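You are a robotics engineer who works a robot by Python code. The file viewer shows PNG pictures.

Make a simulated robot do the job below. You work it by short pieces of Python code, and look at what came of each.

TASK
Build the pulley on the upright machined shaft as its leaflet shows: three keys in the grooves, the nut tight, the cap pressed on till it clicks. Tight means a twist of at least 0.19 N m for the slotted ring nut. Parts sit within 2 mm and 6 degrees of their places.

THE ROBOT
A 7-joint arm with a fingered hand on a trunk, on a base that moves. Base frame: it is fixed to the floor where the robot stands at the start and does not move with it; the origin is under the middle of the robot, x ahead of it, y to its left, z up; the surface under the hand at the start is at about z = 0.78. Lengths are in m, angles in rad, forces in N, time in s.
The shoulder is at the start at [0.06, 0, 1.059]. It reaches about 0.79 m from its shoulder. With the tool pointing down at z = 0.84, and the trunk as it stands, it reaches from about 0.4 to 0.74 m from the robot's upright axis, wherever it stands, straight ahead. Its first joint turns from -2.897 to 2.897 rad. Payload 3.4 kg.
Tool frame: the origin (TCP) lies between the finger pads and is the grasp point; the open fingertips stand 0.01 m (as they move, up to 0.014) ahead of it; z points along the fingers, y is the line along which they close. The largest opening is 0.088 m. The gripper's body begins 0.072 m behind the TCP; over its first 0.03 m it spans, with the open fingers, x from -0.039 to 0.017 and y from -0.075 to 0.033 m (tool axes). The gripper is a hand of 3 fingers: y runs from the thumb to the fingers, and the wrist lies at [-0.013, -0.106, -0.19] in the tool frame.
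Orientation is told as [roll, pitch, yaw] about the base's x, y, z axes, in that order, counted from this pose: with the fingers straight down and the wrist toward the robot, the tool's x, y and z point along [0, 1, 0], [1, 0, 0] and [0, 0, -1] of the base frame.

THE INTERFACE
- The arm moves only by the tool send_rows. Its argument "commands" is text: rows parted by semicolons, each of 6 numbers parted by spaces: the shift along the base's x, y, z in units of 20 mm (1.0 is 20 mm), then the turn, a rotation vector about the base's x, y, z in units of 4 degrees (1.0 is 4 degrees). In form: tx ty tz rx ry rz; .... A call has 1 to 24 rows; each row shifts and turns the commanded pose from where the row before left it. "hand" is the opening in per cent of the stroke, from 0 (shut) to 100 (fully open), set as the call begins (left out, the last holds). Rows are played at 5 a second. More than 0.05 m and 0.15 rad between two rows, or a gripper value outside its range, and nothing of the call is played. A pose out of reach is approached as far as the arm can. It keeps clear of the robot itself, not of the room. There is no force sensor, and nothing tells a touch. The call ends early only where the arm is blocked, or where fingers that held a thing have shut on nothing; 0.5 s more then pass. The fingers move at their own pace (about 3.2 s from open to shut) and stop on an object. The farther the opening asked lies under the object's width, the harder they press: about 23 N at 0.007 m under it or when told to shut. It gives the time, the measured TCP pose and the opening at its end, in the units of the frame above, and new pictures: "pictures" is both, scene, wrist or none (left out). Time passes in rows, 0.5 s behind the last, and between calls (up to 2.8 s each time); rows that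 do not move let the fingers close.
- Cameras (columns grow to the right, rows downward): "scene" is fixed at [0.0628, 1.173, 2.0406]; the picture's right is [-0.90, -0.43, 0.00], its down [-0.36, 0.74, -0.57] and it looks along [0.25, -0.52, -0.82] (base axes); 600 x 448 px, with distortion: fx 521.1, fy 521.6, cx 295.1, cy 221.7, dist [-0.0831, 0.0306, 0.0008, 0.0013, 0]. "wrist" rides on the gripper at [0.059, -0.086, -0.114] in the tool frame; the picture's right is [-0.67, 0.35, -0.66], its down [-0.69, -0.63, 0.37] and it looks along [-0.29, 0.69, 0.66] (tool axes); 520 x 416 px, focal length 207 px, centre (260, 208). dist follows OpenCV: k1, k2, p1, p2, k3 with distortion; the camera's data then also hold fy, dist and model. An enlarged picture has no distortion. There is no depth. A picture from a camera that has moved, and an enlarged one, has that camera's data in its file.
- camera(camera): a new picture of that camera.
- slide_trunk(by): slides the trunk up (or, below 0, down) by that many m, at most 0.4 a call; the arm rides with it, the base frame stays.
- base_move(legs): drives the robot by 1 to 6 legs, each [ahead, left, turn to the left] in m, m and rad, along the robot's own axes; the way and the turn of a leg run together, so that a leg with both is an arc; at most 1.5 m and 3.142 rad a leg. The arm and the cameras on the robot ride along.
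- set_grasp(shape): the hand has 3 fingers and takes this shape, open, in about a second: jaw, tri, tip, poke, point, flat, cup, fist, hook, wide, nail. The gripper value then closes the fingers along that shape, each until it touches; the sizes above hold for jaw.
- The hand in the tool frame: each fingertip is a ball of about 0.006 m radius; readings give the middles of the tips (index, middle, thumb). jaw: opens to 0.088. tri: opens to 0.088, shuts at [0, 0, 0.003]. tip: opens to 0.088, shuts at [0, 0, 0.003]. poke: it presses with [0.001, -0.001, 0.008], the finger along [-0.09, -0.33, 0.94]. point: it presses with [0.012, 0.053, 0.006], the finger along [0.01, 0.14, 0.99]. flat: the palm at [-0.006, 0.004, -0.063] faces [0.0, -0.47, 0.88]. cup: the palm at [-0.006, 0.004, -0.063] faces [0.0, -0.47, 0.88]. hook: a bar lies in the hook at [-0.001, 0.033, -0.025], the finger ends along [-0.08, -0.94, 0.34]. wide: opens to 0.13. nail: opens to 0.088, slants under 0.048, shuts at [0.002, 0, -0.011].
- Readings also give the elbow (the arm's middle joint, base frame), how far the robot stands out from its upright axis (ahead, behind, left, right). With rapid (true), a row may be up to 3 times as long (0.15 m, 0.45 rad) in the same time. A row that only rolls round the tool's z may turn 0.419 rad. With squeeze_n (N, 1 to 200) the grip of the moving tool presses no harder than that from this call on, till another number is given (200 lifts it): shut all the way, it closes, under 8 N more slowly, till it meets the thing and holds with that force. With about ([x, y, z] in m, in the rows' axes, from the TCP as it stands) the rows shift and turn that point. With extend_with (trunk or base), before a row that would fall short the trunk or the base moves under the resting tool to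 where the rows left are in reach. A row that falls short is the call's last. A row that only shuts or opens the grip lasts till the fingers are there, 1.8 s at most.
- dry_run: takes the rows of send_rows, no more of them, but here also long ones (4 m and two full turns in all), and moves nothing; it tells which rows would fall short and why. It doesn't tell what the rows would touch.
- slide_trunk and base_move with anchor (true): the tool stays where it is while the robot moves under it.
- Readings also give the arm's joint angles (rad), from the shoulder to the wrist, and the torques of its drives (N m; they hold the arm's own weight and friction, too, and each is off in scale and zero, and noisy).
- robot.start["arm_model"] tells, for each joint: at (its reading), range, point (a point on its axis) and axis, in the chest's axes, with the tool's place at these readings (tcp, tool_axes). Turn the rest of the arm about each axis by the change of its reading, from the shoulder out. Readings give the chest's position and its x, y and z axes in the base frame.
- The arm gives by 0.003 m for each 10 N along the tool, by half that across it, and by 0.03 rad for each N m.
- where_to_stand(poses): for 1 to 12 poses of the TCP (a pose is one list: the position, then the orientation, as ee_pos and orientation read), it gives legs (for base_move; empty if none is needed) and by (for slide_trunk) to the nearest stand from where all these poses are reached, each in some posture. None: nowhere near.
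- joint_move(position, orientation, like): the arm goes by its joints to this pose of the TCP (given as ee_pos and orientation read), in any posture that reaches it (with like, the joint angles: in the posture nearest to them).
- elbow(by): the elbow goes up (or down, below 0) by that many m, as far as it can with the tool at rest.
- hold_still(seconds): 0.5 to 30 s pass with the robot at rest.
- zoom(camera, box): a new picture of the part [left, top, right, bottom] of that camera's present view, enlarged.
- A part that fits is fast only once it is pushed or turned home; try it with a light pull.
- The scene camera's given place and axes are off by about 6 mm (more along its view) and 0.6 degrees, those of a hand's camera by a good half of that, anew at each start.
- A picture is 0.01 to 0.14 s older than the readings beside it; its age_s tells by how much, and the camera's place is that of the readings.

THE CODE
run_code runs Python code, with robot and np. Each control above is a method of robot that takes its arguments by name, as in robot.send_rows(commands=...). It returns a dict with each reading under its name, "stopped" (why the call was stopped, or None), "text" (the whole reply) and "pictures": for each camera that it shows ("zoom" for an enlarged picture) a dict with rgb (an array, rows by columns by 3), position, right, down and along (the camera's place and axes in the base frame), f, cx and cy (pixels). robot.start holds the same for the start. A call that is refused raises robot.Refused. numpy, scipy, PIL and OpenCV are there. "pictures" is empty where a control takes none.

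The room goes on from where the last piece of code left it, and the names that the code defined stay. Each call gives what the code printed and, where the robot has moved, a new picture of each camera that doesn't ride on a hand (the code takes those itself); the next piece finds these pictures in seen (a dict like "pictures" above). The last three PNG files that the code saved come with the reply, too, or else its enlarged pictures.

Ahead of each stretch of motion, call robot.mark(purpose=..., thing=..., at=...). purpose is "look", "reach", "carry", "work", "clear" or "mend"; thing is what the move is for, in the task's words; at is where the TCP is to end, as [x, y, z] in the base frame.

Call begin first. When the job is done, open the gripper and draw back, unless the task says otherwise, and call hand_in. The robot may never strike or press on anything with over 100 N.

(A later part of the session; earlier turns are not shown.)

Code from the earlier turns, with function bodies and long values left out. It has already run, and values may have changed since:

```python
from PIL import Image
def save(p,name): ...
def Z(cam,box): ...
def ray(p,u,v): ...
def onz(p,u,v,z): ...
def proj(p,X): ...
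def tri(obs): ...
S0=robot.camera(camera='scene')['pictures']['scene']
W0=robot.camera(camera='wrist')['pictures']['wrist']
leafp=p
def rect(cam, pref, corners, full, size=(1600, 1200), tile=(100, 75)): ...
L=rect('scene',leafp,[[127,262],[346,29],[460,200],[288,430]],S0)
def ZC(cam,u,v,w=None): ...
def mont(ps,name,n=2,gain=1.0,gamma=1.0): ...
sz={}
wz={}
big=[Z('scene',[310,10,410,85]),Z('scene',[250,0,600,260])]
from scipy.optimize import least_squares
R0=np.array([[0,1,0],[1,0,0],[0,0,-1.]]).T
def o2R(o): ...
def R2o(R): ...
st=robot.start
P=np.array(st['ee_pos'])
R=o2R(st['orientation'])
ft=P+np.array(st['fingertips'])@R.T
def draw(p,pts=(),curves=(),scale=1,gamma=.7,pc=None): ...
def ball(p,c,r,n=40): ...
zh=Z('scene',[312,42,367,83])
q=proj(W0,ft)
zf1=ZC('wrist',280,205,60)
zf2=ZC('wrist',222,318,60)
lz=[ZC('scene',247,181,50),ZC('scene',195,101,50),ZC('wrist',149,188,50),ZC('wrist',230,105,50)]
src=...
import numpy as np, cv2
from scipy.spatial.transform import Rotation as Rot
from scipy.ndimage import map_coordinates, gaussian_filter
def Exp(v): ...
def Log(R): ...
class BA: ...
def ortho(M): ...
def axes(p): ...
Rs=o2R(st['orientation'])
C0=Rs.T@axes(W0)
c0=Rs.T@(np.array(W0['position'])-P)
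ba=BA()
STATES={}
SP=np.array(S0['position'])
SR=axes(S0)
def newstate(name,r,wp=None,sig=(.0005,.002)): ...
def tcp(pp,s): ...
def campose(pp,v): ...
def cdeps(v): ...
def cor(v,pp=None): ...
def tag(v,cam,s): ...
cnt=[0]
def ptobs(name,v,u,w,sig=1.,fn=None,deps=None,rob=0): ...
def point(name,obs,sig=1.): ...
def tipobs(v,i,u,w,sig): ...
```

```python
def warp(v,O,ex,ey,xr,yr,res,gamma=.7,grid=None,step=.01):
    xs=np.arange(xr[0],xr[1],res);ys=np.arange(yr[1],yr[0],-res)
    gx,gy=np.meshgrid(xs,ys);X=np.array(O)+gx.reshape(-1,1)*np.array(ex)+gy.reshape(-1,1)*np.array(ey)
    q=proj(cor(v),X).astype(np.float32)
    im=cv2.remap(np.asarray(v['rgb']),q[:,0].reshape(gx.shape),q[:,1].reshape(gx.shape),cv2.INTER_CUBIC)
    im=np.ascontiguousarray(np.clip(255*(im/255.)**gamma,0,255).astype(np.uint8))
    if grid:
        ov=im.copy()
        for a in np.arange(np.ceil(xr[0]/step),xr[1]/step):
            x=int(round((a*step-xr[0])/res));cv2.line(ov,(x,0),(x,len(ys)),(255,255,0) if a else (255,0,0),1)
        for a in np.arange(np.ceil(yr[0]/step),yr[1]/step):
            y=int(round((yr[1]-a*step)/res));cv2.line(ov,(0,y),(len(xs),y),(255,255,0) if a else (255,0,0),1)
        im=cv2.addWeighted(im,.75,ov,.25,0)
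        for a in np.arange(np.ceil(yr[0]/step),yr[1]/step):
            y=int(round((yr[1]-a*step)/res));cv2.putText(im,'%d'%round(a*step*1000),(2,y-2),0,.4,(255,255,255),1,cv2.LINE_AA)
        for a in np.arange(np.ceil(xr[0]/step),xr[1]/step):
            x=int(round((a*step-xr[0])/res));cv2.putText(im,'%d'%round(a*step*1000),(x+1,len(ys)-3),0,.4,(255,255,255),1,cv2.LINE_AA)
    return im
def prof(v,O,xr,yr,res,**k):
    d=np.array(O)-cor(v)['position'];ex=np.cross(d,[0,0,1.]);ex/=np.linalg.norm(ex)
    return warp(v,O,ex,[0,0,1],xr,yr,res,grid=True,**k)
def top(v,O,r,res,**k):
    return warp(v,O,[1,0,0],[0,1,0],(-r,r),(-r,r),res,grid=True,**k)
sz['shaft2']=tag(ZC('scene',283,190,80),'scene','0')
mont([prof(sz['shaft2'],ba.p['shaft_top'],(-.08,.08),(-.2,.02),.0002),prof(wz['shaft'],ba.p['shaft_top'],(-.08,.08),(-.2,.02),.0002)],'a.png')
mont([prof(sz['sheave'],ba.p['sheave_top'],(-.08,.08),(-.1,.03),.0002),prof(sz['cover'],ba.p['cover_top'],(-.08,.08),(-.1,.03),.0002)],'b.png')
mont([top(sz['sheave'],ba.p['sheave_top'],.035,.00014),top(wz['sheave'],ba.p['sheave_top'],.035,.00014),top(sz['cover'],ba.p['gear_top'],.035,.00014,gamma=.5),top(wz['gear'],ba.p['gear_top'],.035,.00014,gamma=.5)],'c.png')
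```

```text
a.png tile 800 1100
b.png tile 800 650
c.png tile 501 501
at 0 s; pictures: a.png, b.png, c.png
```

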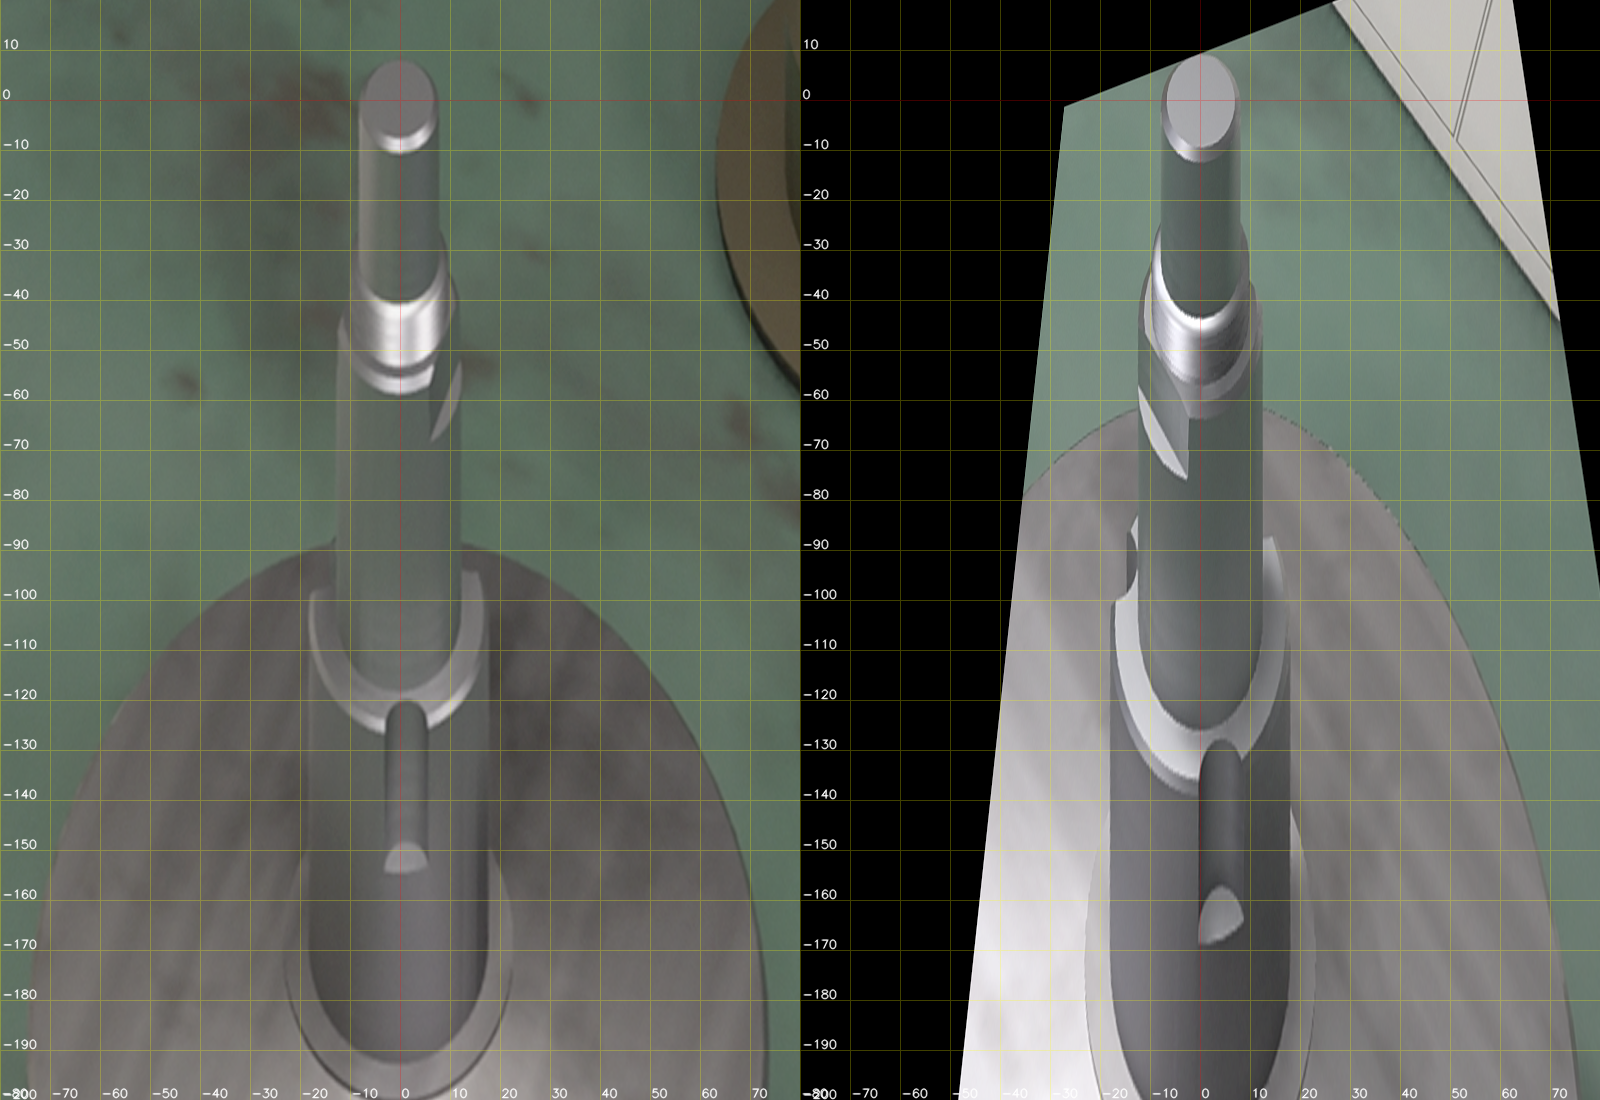

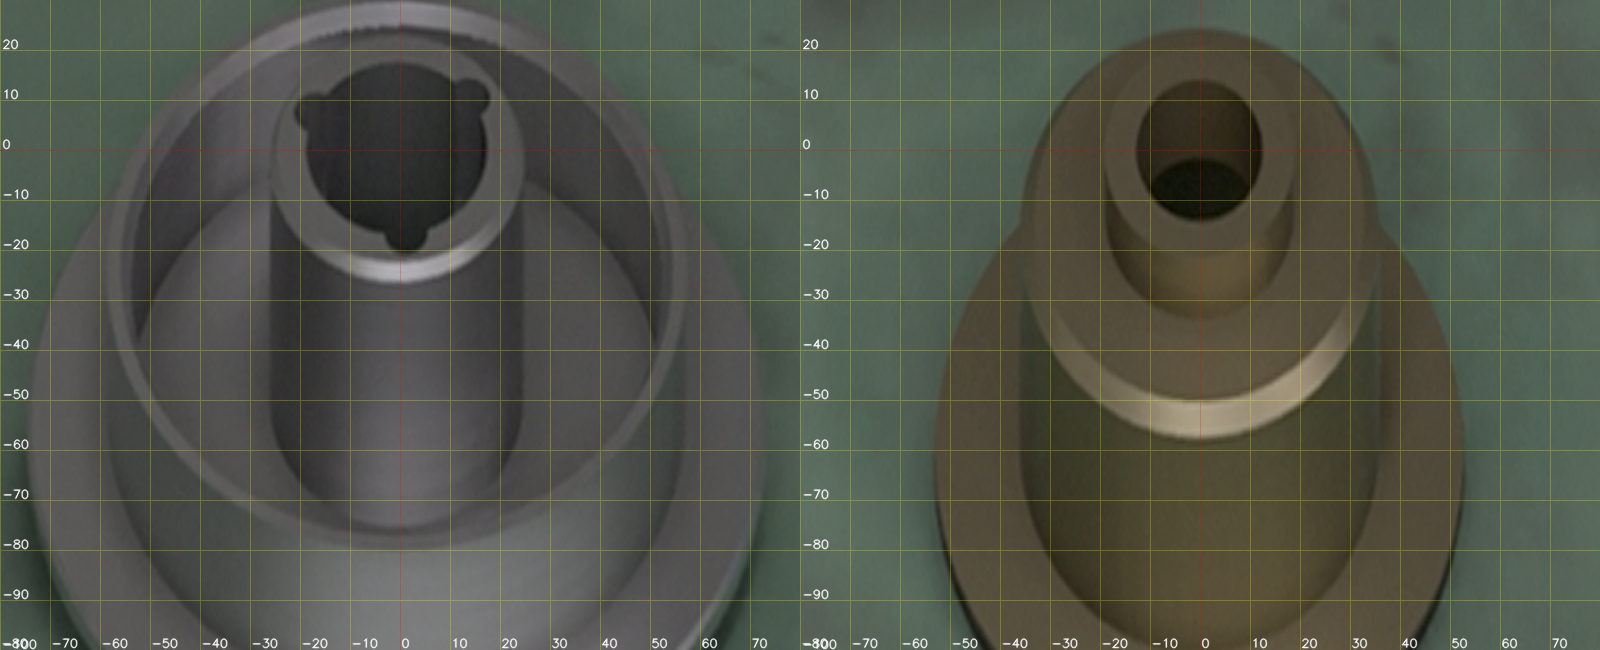

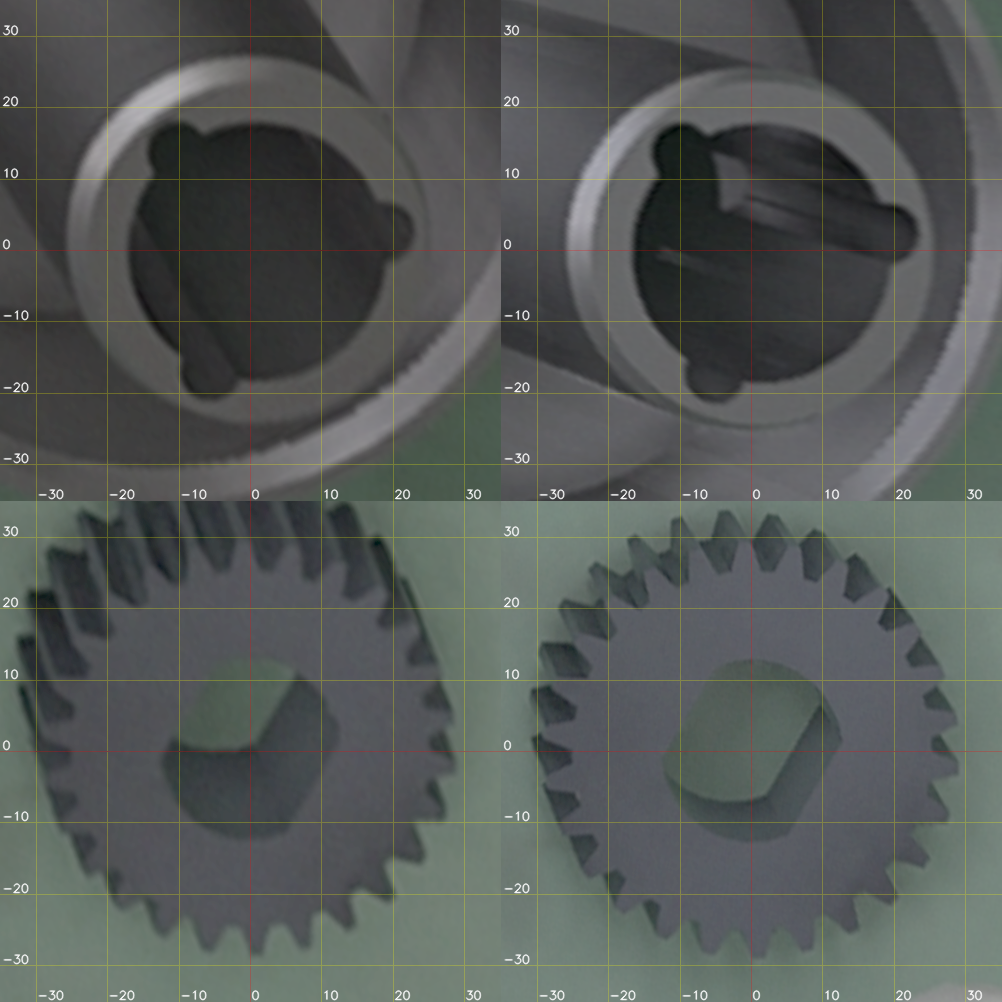

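```python
c=cor(S0)
for n,(u,v,z) in dict(tab1=(398,122,.78),tab2=(262,446,.78),tab3=(226,74,.78),tab4=(34,343,.78),basefl=(366,290,.25),basefr=(398,222,.25),basebl=(482,335,.25),chest_fl=(411,181,.83),chest_fr=(441,119,.83),lfbl=(168,288,.783),lftl=(95,209,1.046)).items(): print(n,onz(c,u,v,z))
for k,(u,v,z) in dict(nut=(304,215,.792),cap=(300,657-447,.802),bear=(305,671-447,.795)).items(): print(k,onz(cor(sz[k]),u,v,z))
for u,v in [(337,119),(297,190),(256,263)]: print('key',onz(cor(sz['keys']),u,v,.82))
print('spring',onz(cor(sz['spring']),236,655-447,.78))
am=robot.start['arm_model'];AT=np.array(am['at']);RG=np.array(am['range']);PT=np.array(am['point']);AX=np.array(am['axis']);AX/=np.linalg.norm(AX,axis=1)[:,None]
def fk(q,full=False):
    R=np.eye(3);t=np.zeros(3);pts=[]
    for i in range(7):
        pts.append(R@PT[i]+t)
        Ri=Exp(AX[i]*(q[i]-AT[i]));t=t+R@(PT[i]-Ri@PT[i]);R=R@Ri
    o=(R@np.array(am['tcp'])+t,R@np.array(am['tool_axes']).T)
    return o+(np.array(pts),) if full else o
def HR(yaw,tilt):
    return Rot.from_euler('xyz',[tilt,0,yaw],degrees=True).as_matrix()@R0
print(HR(0,40))
rng=np.random.default_rng(0)
def ikbest(P,R,chest,q0=None,n=6,head=0):
    Rh=Exp([0,0,-head]);Pl=Rh@(np.array(P)-chest);Rl=Rh@R;out=[]
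    for k in range(n):
        q=np.clip((AT if q0 is None else np.array(q0))+(rng.normal(0,.7,7) if k else 0),RG[:,0]+.05,RG[:,1]-.05)
        def f(q):
            a,b=fk(q);m=np.minimum(q-RG[:,0],RG[:,1]-q)
            return np.r_[(a-Pl)*300,cv2.Rodrigues(b@Rl.T)[0].ravel()*100,np.exp(-3*m)]
        s=least_squares(f,q,bounds=(RG[:,0],RG[:,1]),max_nfev=50)
        if np.abs(s.fun[:6]).max()<.3: out.append((np.minimum(s.x-RG[:,0],RG[:,1]-s.x).min(),s.x))
    return max(out,key=lambda a:a[0]) if out else (-1,None)
print(fk(np.zeros(7),True))
import time;t=time.time()
for yaw in (-60,-45,-30,-15,0):
    print(yaw,[ (bx,round(ikbest([.744,.12,.835],HR(yaw,40),np.array([bx,by,1.059]),n=2)[0],2)) for bx,by in ((0,0),(.06,0),(.06,.15),(.06,.3))])
print(time.time()-t)
```

```text
tab1 [ 0.3084 -0.1264  0.78  ]
tab2 [0.2369 0.9887 0.78  ]
tab3 [ 0.9601 -0.0835  0.78  ]
tab4 [0.8809 1.0341 0.78  ]
basefl [0.2183 0.2345 0.25  ]
basefr [ 0.2149 -0.1186  0.25  ]
basebl [-0.2345  0.2198  0.25  ]
chest_fl [0.1807 0.1427 0.83  ]
chest_fr [ 0.1759 -0.152   0.83  ]
lfbl [0.6543 0.7451 0.783 ]
lftl [0.8063 0.7378 1.046 ]
nut [0.3394 0.458  0.792 ]
cap [0.4945 0.875  0.802 ]
bear [0.3506 0.8187 0.795 ]
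key [0.5118 0.6072 0.82  ]
key [0.5097 0.6472 0.82  ]
key [0.5076 0.687  0.82  ]
spring [ 0.5794 -0.0065  0.78  ]
[[ 0.      1.      0.    ]
 [ 0.766   0.      0.6428]
 [ 0.6428  0.     -0.766 ]]
(array([0.0908, 0.0112, 0.7867]), array([[-0.    , -0.7983,  0.6023],
       [ 1.    , -0.0005, -0.0006],
       [ 0.0008,  0.6023,  0.7983]]), array([[ 0.0605, -0.0007, -0.1532],
       [ 0.0606, -0.0008,  0.0003],
       [ 0.0607, -0.0009,  0.0785],
       [ 0.095 , -0.0011,  0.2607],
       [ 0.0608, -0.0011,  0.3602],
       [ 0.061 , -0.0013,  0.5714],
       [ 0.061 , -0.0014,  0.6414]]))
-60 [(0, np.float64(0.74)), (0.06, np.float64(0.83)), (0.06, np.float64(1.05)), (0.06, np.float64(1.05))]
-45 [(0, np.float64(0.81)), (0.06, np.float64(1.1)), (0.06, np.float64(1.07)), (0.06, np.float64(0.92))]
-30 [(0, np.float64(0.86)), (0.06, np.float64(1.09)), (0.06, np.float64(1.02)), (0.06, np.float64(0.83))]
-15 [(0, np.float64(0.72)), (0.06, np.float64(0.96)), (0.06, np.float64(0.91)), (0.06, np.float64(0.52))]
0 [(0, -1), (0.06, np.float64(0.82)), (0.06, np.float64(0.78)), (0.06, -1)]
1.0796444416046143
at 0 s; pictures: none, as the robot has not moved
```

```python
ops=dict(shaftHi=([.473,.414,1.10],40),shaftLo=([.473,.414,.92],40),spring=([.579,-.006,.84],35),cover=([.45,.182,.83],35),gear=([.451,.049,.79],20),nut=([.339,.458,.79],0),bear=([.351,.819,.79],20),cap=([.495,.875,.795],0),keys=([.51,.647,.815],25),nutS=([.473,.414,1.0],0),keyS=([.473,.414,.96],25))
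yaws=list(range(-150,211,30))
for b in [(0,.1),(0,.25),(0,.4),(0,.65)]:
    print('base',b,yaws)
    for k,(p_,t_) in ops.items():
        print('  %8s'%k,' '.join('%5.2f'%ikbest(p_,HR(y,t_),np.array([b[0],b[1],1.08]),n=3)[0] for y in yaws).replace('-1.00','    .'))
```

```text
base (0, 0.1) [-150, -120, -90, -60, -30, 0, 30, 60, 90, 120, 150, 180, 210]
   shaftHi     .     .  0.50  0.60  0.68  0.67  0.93  0.86     .     .     .     .     .
   shaftLo     .     .  0.53  0.81  0.53  0.52  0.79  1.00     .     .     .     .     .
    spring  0.39  0.64  0.76  0.62  0.76  1.08  0.67     .     .     .     .     .  0.30
     cover  0.40  0.50  0.46  0.18  0.11  0.28  0.61  0.96  0.59  0.21  0.04  0.20  0.40
      gear  0.52  0.73  0.43  0.25  0.24  0.41  0.69  1.02  0.72  0.46  0.37  0.39  0.52
       nut  0.25  0.16  0.45  0.83  0.92  0.71  0.56  0.55  0.71  0.94  0.82     .  0.25
      bear     .     .     .     .     .     .     .     .     .     .     .     .     .
       cap     .     .     .     .     .     .     .     .     .     .     .     .     .
      keys     .     .     .     .     .     .     .     .     .     .     .     .     .
      nutS     .     .     .  0.50  0.90  0.94  0.85  0.94  1.13  0.66     .     .     .
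      keyS     .     .  0.55  0.93  0.72  0.63  0.77  1.13  0.68     .     .     .     .
base (0, 0.25) [-150, -120, -90, -60, -30, 0, 30, 60, 90, 120, 150, 180, 210]
   shaftHi     .  0.38  0.79  0.47  0.34  0.46  0.80  0.60  0.04     .     .     .     .
   shaftLo  0.09  0.44  0.67  0.32  0.17  0.31  0.65  0.88  0.40     .     .     .  0.01
    spring  0.40  0.72  0.90  0.89  1.00  0.59     .     .     .     .     .     .  0.40
     cover  0.43  0.54  0.23  0.09  0.20  0.50  0.89  0.69  0.32  0.08  0.15  0.36  0.43
      gear  0.67  0.72  0.47  0.39  0.51  0.78  1.02  0.68  0.26     .  0.19  0.35  0.67
       nut  0.47  0.59  0.81  0.61  0.37  0.19  0.11  0.19  0.37  0.61  0.83  0.03  0.32
      bear     .     .     .     .     .  0.79  0.87  0.74     .     .     .     .     .
       cap     .     .     .     .     .     .     .     .     .     .     .     .     .
      keys     .     .     .  0.63  0.89  1.05  0.94  0.76     .     .     .     .     .
      nutS     .  0.14  0.50  0.83  0.67  0.52  0.52  0.68  0.94  0.64  0.25     .     .
      keyS  0.03  0.47  0.82  0.50  0.32  0.35  0.58  0.93  0.63  0.16     .     .  0.02
base (0, 0.4) [-150, -120, -90, -60, -30, 0, 30, 60, 90, 120, 150, 180, 210]
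   shaftHi  0.23  0.74  0.45  0.24  0.28  0.54  0.74  0.39     .     .     .     .  0.24
   shaftLo  0.36  0.65  0.30  0.07  0.11  0.39  0.79  0.67  0.19     .     .  0.09  0.36
    spring     .  0.70  0.93  0.89     .     .     .     .     .     .     .     .     .
     cover  0.58  0.53  0.31  0.33  0.58  0.98  0.73     .     .     .  0.01  0.28  0.58
      gear  0.69  0.89  0.78  0.81  1.04  0.85     .     .     .     .     .     .  0.69
       nut  0.63  0.57  0.39  0.18     .     .     .  0.11  0.32  0.52  0.67  0.59  0.63
      bear     .     .     .  0.65  0.87  0.75  0.71  0.90  0.92  0.64     .     .     .
       cap     .     .     .     .     .  0.28  0.78  0.75     .     .     .     .     .
      keys     .     .  0.68  0.86  0.69  0.67  0.87  0.94  0.52     .     .     .     .
      nutS  0.16  0.44  0.76  0.61  0.43  0.38  0.47  0.69  0.78  0.46  0.17  0.01  0.16
      keyS  0.38  0.62  0.46  0.23  0.18  0.35  0.65  0.79  0.43  0.09     .  0.07  0.37
base (0, 0.65) [-150, -120, -90, -60, -30, 0, 30, 60, 90, 120, 150, 180, 210]
   shaftHi  0.66  0.49  0.47  0.52  0.82  0.57     .     .     .     .     .  0.11  0.68
   shaftLo  0.64  0.53  0.31  0.37  0.67  0.92  0.43     .     .     .     .  0.29  0.64
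    spring     .     .     .     .     .     .     .     .     .     .     .     .     .
     cover  0.60  0.84  1.05  0.92     .     .     .     .     .     .     .     .  0.60
      gear     .     .     .     .     .     .     .     .     .     .     .     .     .
       nut  0.71  0.47  0.25  0.10  0.09  0.21  0.42  0.65  0.75  0.65  0.40  0.70  0.71
      bear  0.20  0.50  0.56  0.29  0.08  0.02  0.14  0.39  0.67  0.93  0.71  0.57  0.20
       cap     .     .  0.62  0.94  0.92  0.73  0.70  0.83  1.03  0.87  0.40     .     .
      keys  0.36  0.68  0.64  0.42  0.39  0.57  0.90  0.87  0.43     .     .  0.10  0.45
      nutS  0.30  0.73  0.89  0.69  0.64  0.76  1.01  0.68  0.21     .     .     .  0.30
      keyS  0.78  0.72  0.48  0.44  0.63  0.95  0.70     .     .     .     .  0.00  0.78
at 0 s; pictures: none, as the robot has not moved
```

```python
from scipy.ndimage import gaussian_filter1d
CMD=dict(P=np.array(st['ee_pos']),R=o2R([0,0,0]))
LAST={'r':st}
def plan(wps,v=.035,w=.11,rnd=.6,n=None,start=None,ease=True):
    Ps=[(start or CMD)['P']];Rs_=[(start or CMD)['R']]
    for p_,R_ in wps: Ps.append(np.array(p_,float) if p_ is not None else Ps[-1]);Rs_.append(R_ if R_ is not None else Rs_[-1])
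    T=np.r_[0,np.cumsum([max(np.linalg.norm(Ps[i+1]-Ps[i])/v,np.linalg.norm(Log(Rs_[i+1]@Rs_[i].T))/w,1e-6) for i in range(len(wps))])]
    if n is None: n=int(np.ceil(T[-1]+(1.5 if ease and T[-1]>2.5 else 0)))
    sp=np.ones(n)
    if ease and n>=4: sp[[0,-1]]=.45;sp[[1,-2]]=.8
    ts=np.cumsum(sp)/sp.sum()*T[-1]
    tt=np.linspace(0,T[-1],600);PP=np.stack([np.interp(tt,T,np.array(Ps)[:,k]) for k in range(3)],1)
    if len(wps)>1 and rnd:
        ext=np.r_[2*PP[0]-PP[:0:-1],PP,2*PP[-1]-PP[-2::-1]];PP=gaussian_filter1d(ext,min(rnd/T[-1]*600,100),axis=0)[599:1199]
    out=[]
    for t in ts:
        i=min(np.searchsorted(T,t,side='right')-1,len(wps)-1);a=(t-T[i])/(T[i+1]-T[i])
        out.append((np.array([np.interp(t,tt,PP[:,k]) for k in range(3)]),Exp(a*Log(Rs_[i+1]@Rs_[i].T))@Rs_[i]))
    return out
def rows(poses,start=None):
    P_,R_=(start or CMD)['P'],(start or CMD)['R'];o=[]
    for p_,r_ in poses:
        o.append(' '.join('%.5f'%x for x in np.r_[(p_-P_)/.02,Log(r_@R_.T)/np.radians(4)]));P_,R_=p_,r_
    return '; '.join(o)
def rep(r):
    LAST['r']=r
    e=np.array(r['ee_pos'])-CMD['P'];a=Log(o2R(r['orientation'])@CMD['R'].T)
    print('t',r['time'],'pos',r['ee_pos'],'ori',np.round(np.degrees(r['orientation']),1),'err mm',np.round(e*1000,1),'deg',np.round(np.degrees(a),2),'grip',r['grip_width'],'stop',r['stopped'])
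    print('   tips',r['fingertips'],'q',r['joint angles'],'tq',r['joint torques'])
def play(poses,hand=None,**k):
    nch=int(np.ceil(len(poses)/24));sz_=int(np.ceil(len(poses)/nch))
    for i in range(0,len(poses),sz_):
        ch=poses[i:i+sz_];kw=dict(k)
        if hand is not None and i==0: kw['hand']=hand
        r=robot.send_rows(commands=rows(ch),**kw);CMD.update(P=ch[-1][0].copy(),R=ch[-1][1].copy());rep(r)
        if r['stopped'] or 'short' in r['text']: print(r['text']);break
    return r
def go(wps,hand=None,v=.035,w=.11,rnd=.6,n=None,**k): return play(plan(wps,v,w,rnd,n),hand,**k)
def grip(hand,n=1,**k): return play([(CMD['P'],CMD['R'])]*n,hand,**k)
def dry(wps):
    r=robot.dry_run(commands=rows([(np.array(p_,float),R_) for p_,R_ in wps]));print(r['text']);return r
def look(name,**k):
    r=robot.camera(camera='wrist');w_=r['pictures']['wrist'];newstate(name,LAST['r'],w_,**k);LAST['s']=name
    STATES[name]['W']=tag(w_,'wrist',name);STATES[name]['cmd']=(CMD['P'].copy(),CMD['R'].copy());return w_
def ZP(cam,X,w=None):
    s=LAST['s'];full=S0 if cam=='scene' else STATES[s]['W'];u,v=proj(cor(full),np.array(X))[0]
    return tag(ZC(cam,u,v,w),cam,s)
Rg=HR(-18,40);Rp=HR(-22,40)
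dry([([.738,.105,.90],Rg),([.744,.12,.835],Rg),([.72,.14,1.0],Rg),([.6,.26,1.12],Rp),([.473,.414,1.12],Rp),([.473,.414,.92],Rp)])
print(robot.send_rows.__doc__)
```

```text
every row is in reach
fingertips at the last pose, as now bent (base frame): [[0.521, 0.4, 0.922], [0.518, 0.39, 0.912], [0.428, 0.433, 0.919]]
None
at 0 s; pictures: scene
```

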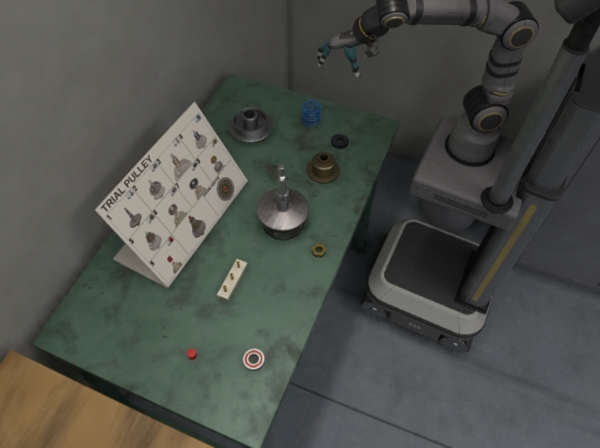

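```python
robot.mark(purpose='reach',thing='sliding pulley half (sheave)',at=[.744,.12,.835])
r=go([([.741,.112,.89],Rg)],hand=78)
print(r['text'])
W1=look('1')
v1=ZP('wrist',ba.p['sheave_top']-[0,0,.03],200);v1b=ZP('wrist',ba.p['sheave_top'],86);s1=ZP('scene',ba.p['sheave_top']+[0,0,.01],70)
mont([W1,v1,v1b,s1],'a.png',gamma=.7)
```

```text
t 4.0 pos [0.7394, 0.1119, 0.8892] ori [ 39.8   0.2 -18.2] err mm [-1.6 -0.1 -0.8] deg [-0.17  0.24 -0.22] grip 0.068 stop None
   tips [[0.0047, 0.0398, 0.0038], [-0.0087, 0.0395, 0.0028], [-0.0005, -0.0405, 0.002]] q [0.12, 1.136, 0.325, 0.948, 0.367, 0.264, 0.134] tq [0.03, -15.41, 1.6, -5.18, 0.14, -0.5, -0.03]
time: 4.0
ee_pos: [0.7394, 0.1119, 0.8892]
orientation: [0.694, 0.003, -0.318]
grip_width: 0.068
shape: jaw
fingertips: [[0.0047, 0.0398, 0.0038], [-0.0087, 0.0395, 0.0028], [-0.0005, -0.0405, 0.002]]
joint angles: [0.12, 1.136, 0.325, 0.948, 0.367, 0.264, 0.134]
joint torques: [0.03, -15.41, 1.6, -5.18, 0.14, -0.5, -0.03]
elbow: [0.3121, -0.0185, 1.1381]
joints allow a turn about the tool's z of: [0.698, -0.873]
trunk travel left (down, up): [-0.532, 0.058]
robot x, y, heading: [0.0015, -0.0008, 0.005]
stands out: [0.792, 0.245, 0.25, 0.236]
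chest position: [-0.0002, 0.0006, 1.0593]
chest axes: [[1.0, 0.0, -0.0002], [0.0, 1.0, -0.0006], [0.0002, 0.0006, 1.0]]
a.png tile 600 447
at 4 s; pictures: scene, a.png
```

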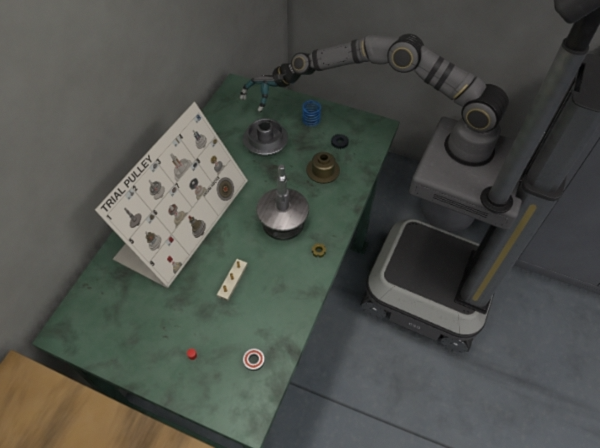

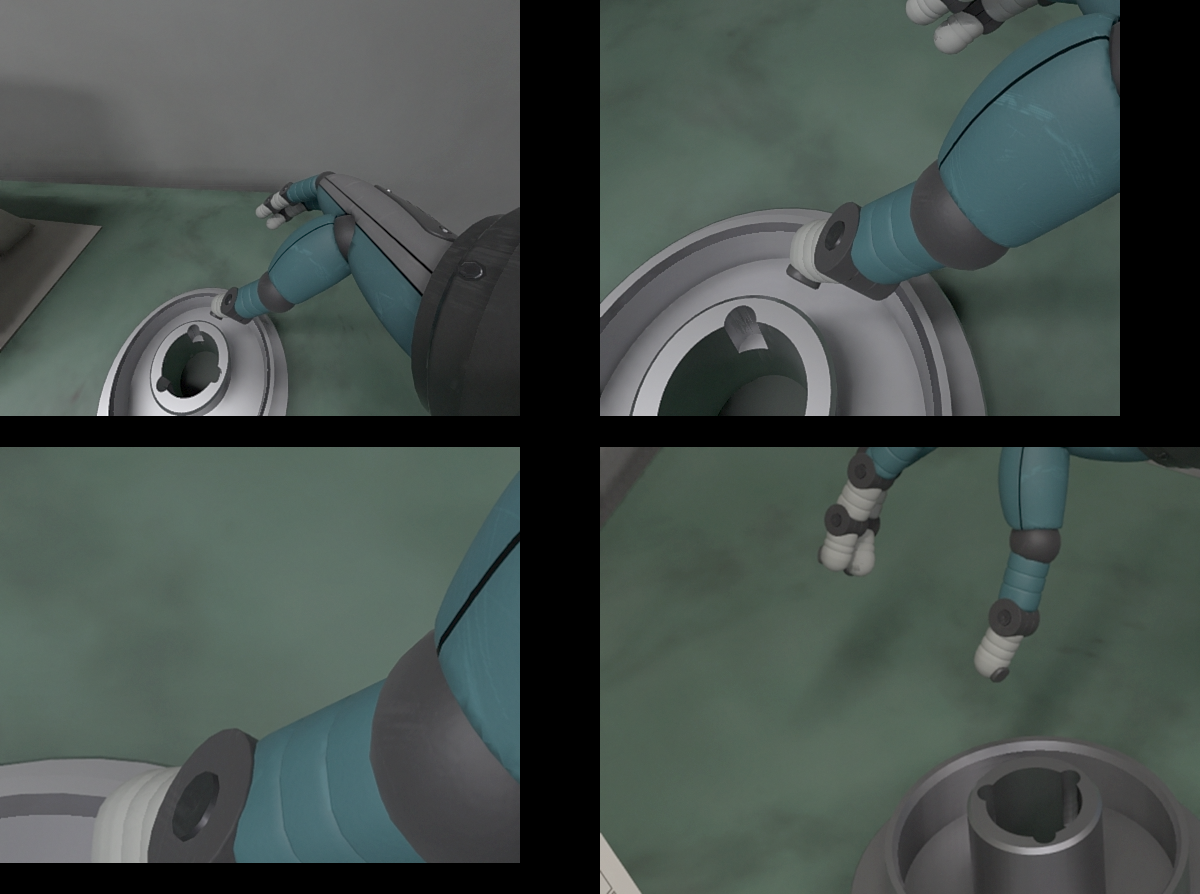

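```python
v1=tag(ZC('wrist',190,365,110),'wrist','1');v1c=tag(ZC('wrist',190,340,210),'wrist','1');s1b=tag(ZC('scene',265,136,60),'scene','1')
mont([v1,v1c,s1b],'a.png',gamma=.7,n=3)
d=np.abs(np.asarray(seen['scene']['rgb']).astype(int)-np.asarray(S0['rgb']).astype(int))
Image.fromarray(np.clip(d*4,0,255).astype(np.uint8)).save('b.png')
```

```text
a.png tile 600 447
at 4 s; pictures: a.png, b.png
```

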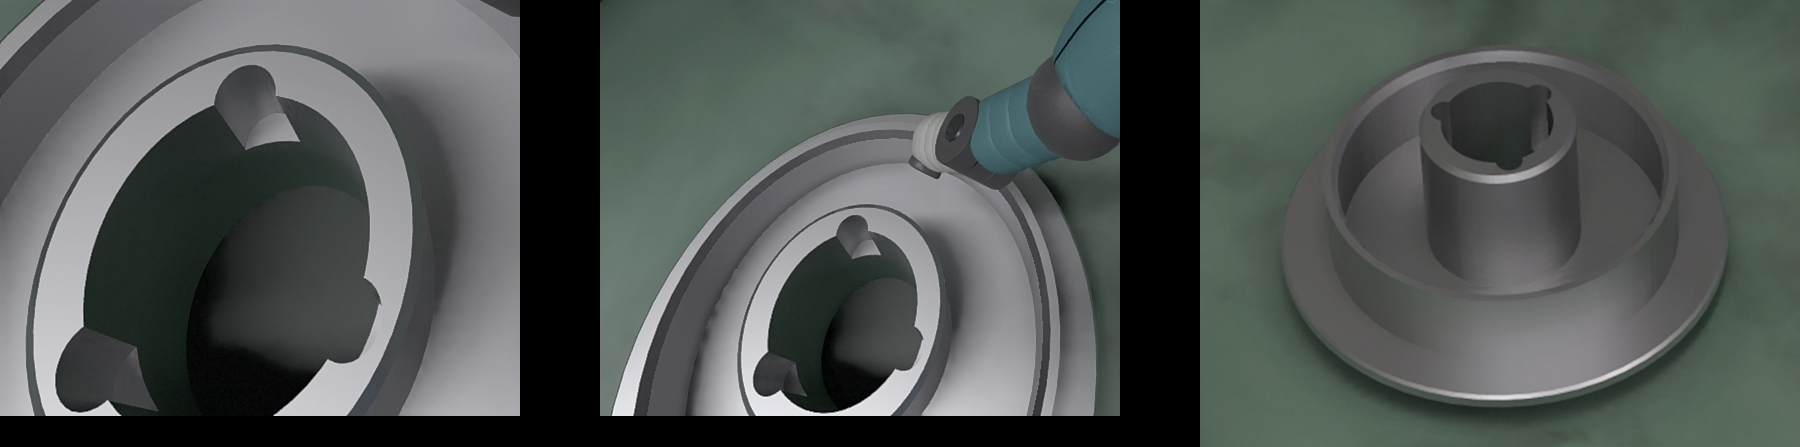

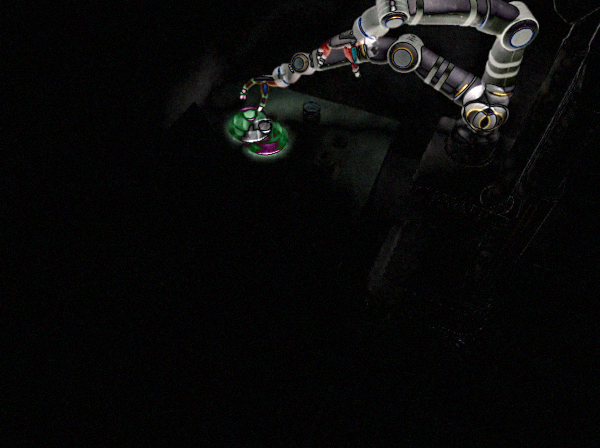

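```python
def OR(o): return Exp([o[3],o[4],0])@Exp([0,0,o[5]])
def obj(name,p_,yaw=0,tilt=1e-4,yawsig=1.): ba.add(name,np.r_[p_,0,0,np.radians(yaw)],[.05]*3+[tilt,tilt,yawsig])
def angs(rngs,step):
    return np.radians(np.concatenate([np.arange(a,b+1e-6,step) for a,b in rngs]))
def circ(o,f,rngs=((0,355),),step=5,rel=False):
    t=angs(rngs,step)
    def fn(pp,dt=0):
        r_,z_=pp[f];O=pp[o];a=t+dt
        return O[:3]+np.stack([r_*np.cos(a),r_*np.sin(a),z_+0*a],1)@(OR(O) if rel else Exp([O[3],O[4],0])).T
    return dict(fn=fn,deps=[o,f],name=o+'.'+f)
def groove(o,f,k,zf=None,rngs=((-70,70),),step=10):
    t=angs(rngs,step)
    def fn(pp,dt=0):
        rc,rg=pp[f];O=pp[o];a=t+dt;z_=pp[zf][1] if zf else 0
        return O[:3]+np.stack([rc+rg*np.cos(a),rg*np.sin(a),z_+0*a],1)@(OR(O)@Exp([0,0,k*2*np.pi/3])).T
    return dict(fn=fn,deps=[o,f]+([zf] if zf else []),name=f'{o}.{f}{k}{zf}')
def side(o,f,v,sgn,z0,z1,n=12):
    zs=np.linspace(z0,z1,n)
    def fn(pp,dt=0):
        r_=pp[f][0];O=pp[o];Rr=Exp([O[3],O[4],0]);c_=Rr.T@(campose(pp,v)[0]-O[:3]);a=np.arctan2(c_[1],c_[0])+sgn*np.arccos(r_/np.hypot(*c_[:2]))
        return O[:3]+np.stack([r_*np.cos(a)+0*zs,r_*np.sin(a)+0*zs,zs+dt*.01],1)@Rr.T
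    return dict(fn=fn,deps=[o,f],name=f'{o}.{f}side{sgn}')
def line(o,fnl,deps,name,n=12):
    t=np.linspace(0,1,n)
    def fn(pp,dt=0):
        a,b=map(np.array,fnl(pp));O=pp[o];return O[:3]+(a+np.outer(t+dt,b-a))@OR(O).T
    return dict(fn=fn,deps=[o]+deps,name=f'{o}.{name}')
def snap(v,c,rad=5,thr=2.,sig=.5):
    if 'sm' not in v: v['sm']=gaussian_filter(255*(np.asarray(v['rgb'])/255.)**.7,(.9,.9,0));cnt[0]+=1;v['id']=cnt[0]
    cv_=cor(v);q=proj(cv_,c['fn'](ba.p));tg=proj(cv_,c['fn'](ba.p,1e-3))-q;nr=np.stack([-tg[:,1],tg[:,0]],1);nr/=np.linalg.norm(nr,axis=1)[:,None]
    tg=np.stack([nr[:,1],-nr[:,0]],1)
    s=np.arange(-rad-1,rad+1.01,.25);h,w=v['sm'].shape[:2];I=0
    for k in (-1.5,0,1.5):
        pts=q[:,None]+nr[:,None]*s[None,:,None]+k*tg[:,None]
        I=I+np.stack([map_coordinates(v['sm'][...,k_],[pts[...,1],pts[...,0]],order=1,mode='nearest') for k_ in range(3)],-1)/3
    g=np.linalg.norm(gaussian_filter1d(I,2,axis=1,order=1),axis=2)*4
    pk=np.zeros_like(g);pk[:,1:-1]=g[:,1:-1]*((g[:,1:-1]>=g[:,2:])&(g[:,1:-1]>=g[:,:-2]));pk[:,np.abs(s)>rad]=0
    j=np.argmax(np.sqrt(pk)*np.exp(-.5*(s/rad)**2),1);gm=pk[np.arange(len(j)),j]
    e=q+nr*s[j][:,None];ok=(gm>thr)&(e[:,0]>3)&(e[:,0]<w-4)&(e[:,1]>3)&(e[:,1]<h-4)
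    for poly in v.get('mask',[]):
        ok&=np.array([cv2.pointPolygonTest(np.float32(poly),(float(a),float(b)),False)<0 for a,b in e])
    nm=f"{c['name']}@{v['cam'][0]}{v['st']}#{v['id']}"
    if ok.sum()<3: ba.res.pop(nm,None);return
    e=e[ok];nr=nr[ok];k=max(1,np.sqrt(ok.sum()/6));sg=sig*k*max(1,v['f']/(3126 if v['cam']=='scene' else 1240))
    ba.obs(nm,lambda pp:((proj(cor(v,pp),c['fn'](pp)[ok])-e)*nr).sum(1)/sg,c['deps']+cdeps(v),2./k)
def fit(items,rads=(6,3,2),free=None):
    for rad in rads:
        for v,cs in items:
            for c in cs: snap(v,c,rad)
        ba.solve(free,it=5)
def over(items,name='a.png',n=2,scale=1.5,gamma=.7):
    mont([draw(v,curves=[c['fn'](ba.p) for c in cs],scale=scale,pc=cor(v),gamma=gamma) for v,cs in items],name,n=n)
def feat(n,r_,z_,zs=.005,rs=.003): ba.add(n,[r_/1000,z_/1000],[rs,zs])
def az(v,o): 
    d=cor(v)['position']-ba.p[o][:3];return np.degrees(np.arctan2(d[1],d[0]))
def near(v,o,h=80): a=az(v,o);return ((a-h,a+h),)
def far(v,o,h=80): a=az(v,o)+180;return ((a-h,a+h),)
obj('shaft',ba.p['shaft_top'],4.3,1e-5)
feat('s_top',6.8,0,1e-6);feat('s_8',8,-1.2);feat('s_12',12.5,-103);feat('s_17',16.9,-103);feat('s_18',18,-169);feat('s_23',23,-169);feat('s_disc',74,-181);feat('s_gb',18,-131)
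ba.add('s_gr',[.018,.0043],.001)
obj('sh0',ba.p['sheave_top']+[.001,0,0],8.5)
X,e=tri([(cor(v1),222,235),(cor(s1b),297,121)]);print(X,e)
obj('sh1',X,8.5)
feat('h_bore',18.2,0,1e-6);feat('h_top',24,0,1e-6);feat('h_out',25.4,-1.5);feat('h_rim',58,-26);feat('h_rimi',55,-26);feat('h_disc',74,-54);ba.add('h_gr',[.018,.0043],.001)
for k,(a,b) in enumerate([((246,97),(242,110)),((92,368),(309,161)),((348,320),(339,94))]):
    fn=lambda pp,k=k:pp['sh1'][:3]+OR(pp['sh1'])@Exp([0,0,k*2*np.pi/3])@[.018,0,0]
    ptobs('tmp',v1,*a,4,fn,['sh1']);ptobs('tmp',s1b,*b,2,fn,['sh1'])
ba.obs('samez',lambda pp:(pp['sh1'][2:3]-pp['sh0'][2])/.0001,['sh0','sh1'],0)
tipobs(s1,0,239,556-447,5);tipobs(s1,1,258,558-447,5);tipobs(s1,2,393,661-447,5)
ba.solve();ba.show('scene','wrist','sh1','shaft_top');ba.rms('tmp');ba.rms('tip')
ba.p['shaft'][:3]=ba.p['shaft_top'];ba.p['sh0'][:3]=ba.p['sheave_top']+[.001,0,0]
BR=((20,100),(140,220),(260,340))
def hubtop(o): return [circ(o,'h_bore',BR,rel=True)]+[groove(o,'h_gr',k) for k in range(3)]
def shaftc(v,low=True):
    o='shaft';c=[circ(o,'s_top',step=10),circ(o,'s_8',near(v,o,60),10)]+[side(o,'s_8',v,s,-.004,-.022) for s in(1,-1)]
    if low: c+=[side(o,'s_12',v,s,-.06,-.082) for s in(1,-1)]+[circ(o,'s_12',near(v,o),10),circ(o,'s_18',near(v,o),10)]+[side(o,'s_18',v,s,-.135,-.16) for s in(1,-1)]
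    return c
it=[(v1,hubtop('sh1')+[circ('sh1','h_top')]),(s1b,hubtop('sh1')),(sz['sheave'],hubtop('sh0')),(wz['sheave'],hubtop('sh0')),(sz['shaft2'],shaftc(sz['shaft2'])),(wz['shaft'],shaftc(wz['shaft']))]
over(it,n=2,scale=1.3)
```

```text
[0.6739 0.1483 0.8476] [0.0006456404727132687, 0.0006456404727133383]
scene [ 0.97  0.06 -2.32  6.19  5.05  7.67] +- [3.71 5.1  4.   3.51 3.02 3.85]
wrist [ 0.3   4.95 -0.91 -1.29 -0.28  1.8 ] +- [1.35 1.19 1.34 3.05 4.35 4.03]
sh1 [673.51 147.38 845.6    0.    -0.   183.37] +- [ 1.12  1.09  1.53  0.1   0.1  12.98]
shaft_top [ 473.3   413.6  1030.98] +- [1.59 1.45 2.12]
{'pt_tmp_wrist1_22': (0.3, 2), 'pt_tmp_scene1_23': (0.7, 2), 'pt_tmp_wrist1_24': (0.4, 2), 'pt_tmp_scene1_25': (0.1, 2), 'pt_tmp_wrist1_26': (0.1, 2), 'pt_tmp_scene1_27': (0.4, 2)}
{'pt_tip0_scene0_17': (0.6, 2), 'pt_tip2_scene0_18': (0.1, 2), 'pt_tip0_wrist0_19': (0.2, 2), 'pt_tip1_wrist0_20': (0.2, 2), 'pt_tip2_wrist0_21': (0.3, 2), 'pt_tip0_scene1_28': (0.6, 2), 'pt_tip1_scene1_29': (0.3, 2), 'pt_tip2_scene1_30': (0.4, 2)}
a.png tile 780 581
at 4 s; pictures: a.png
```

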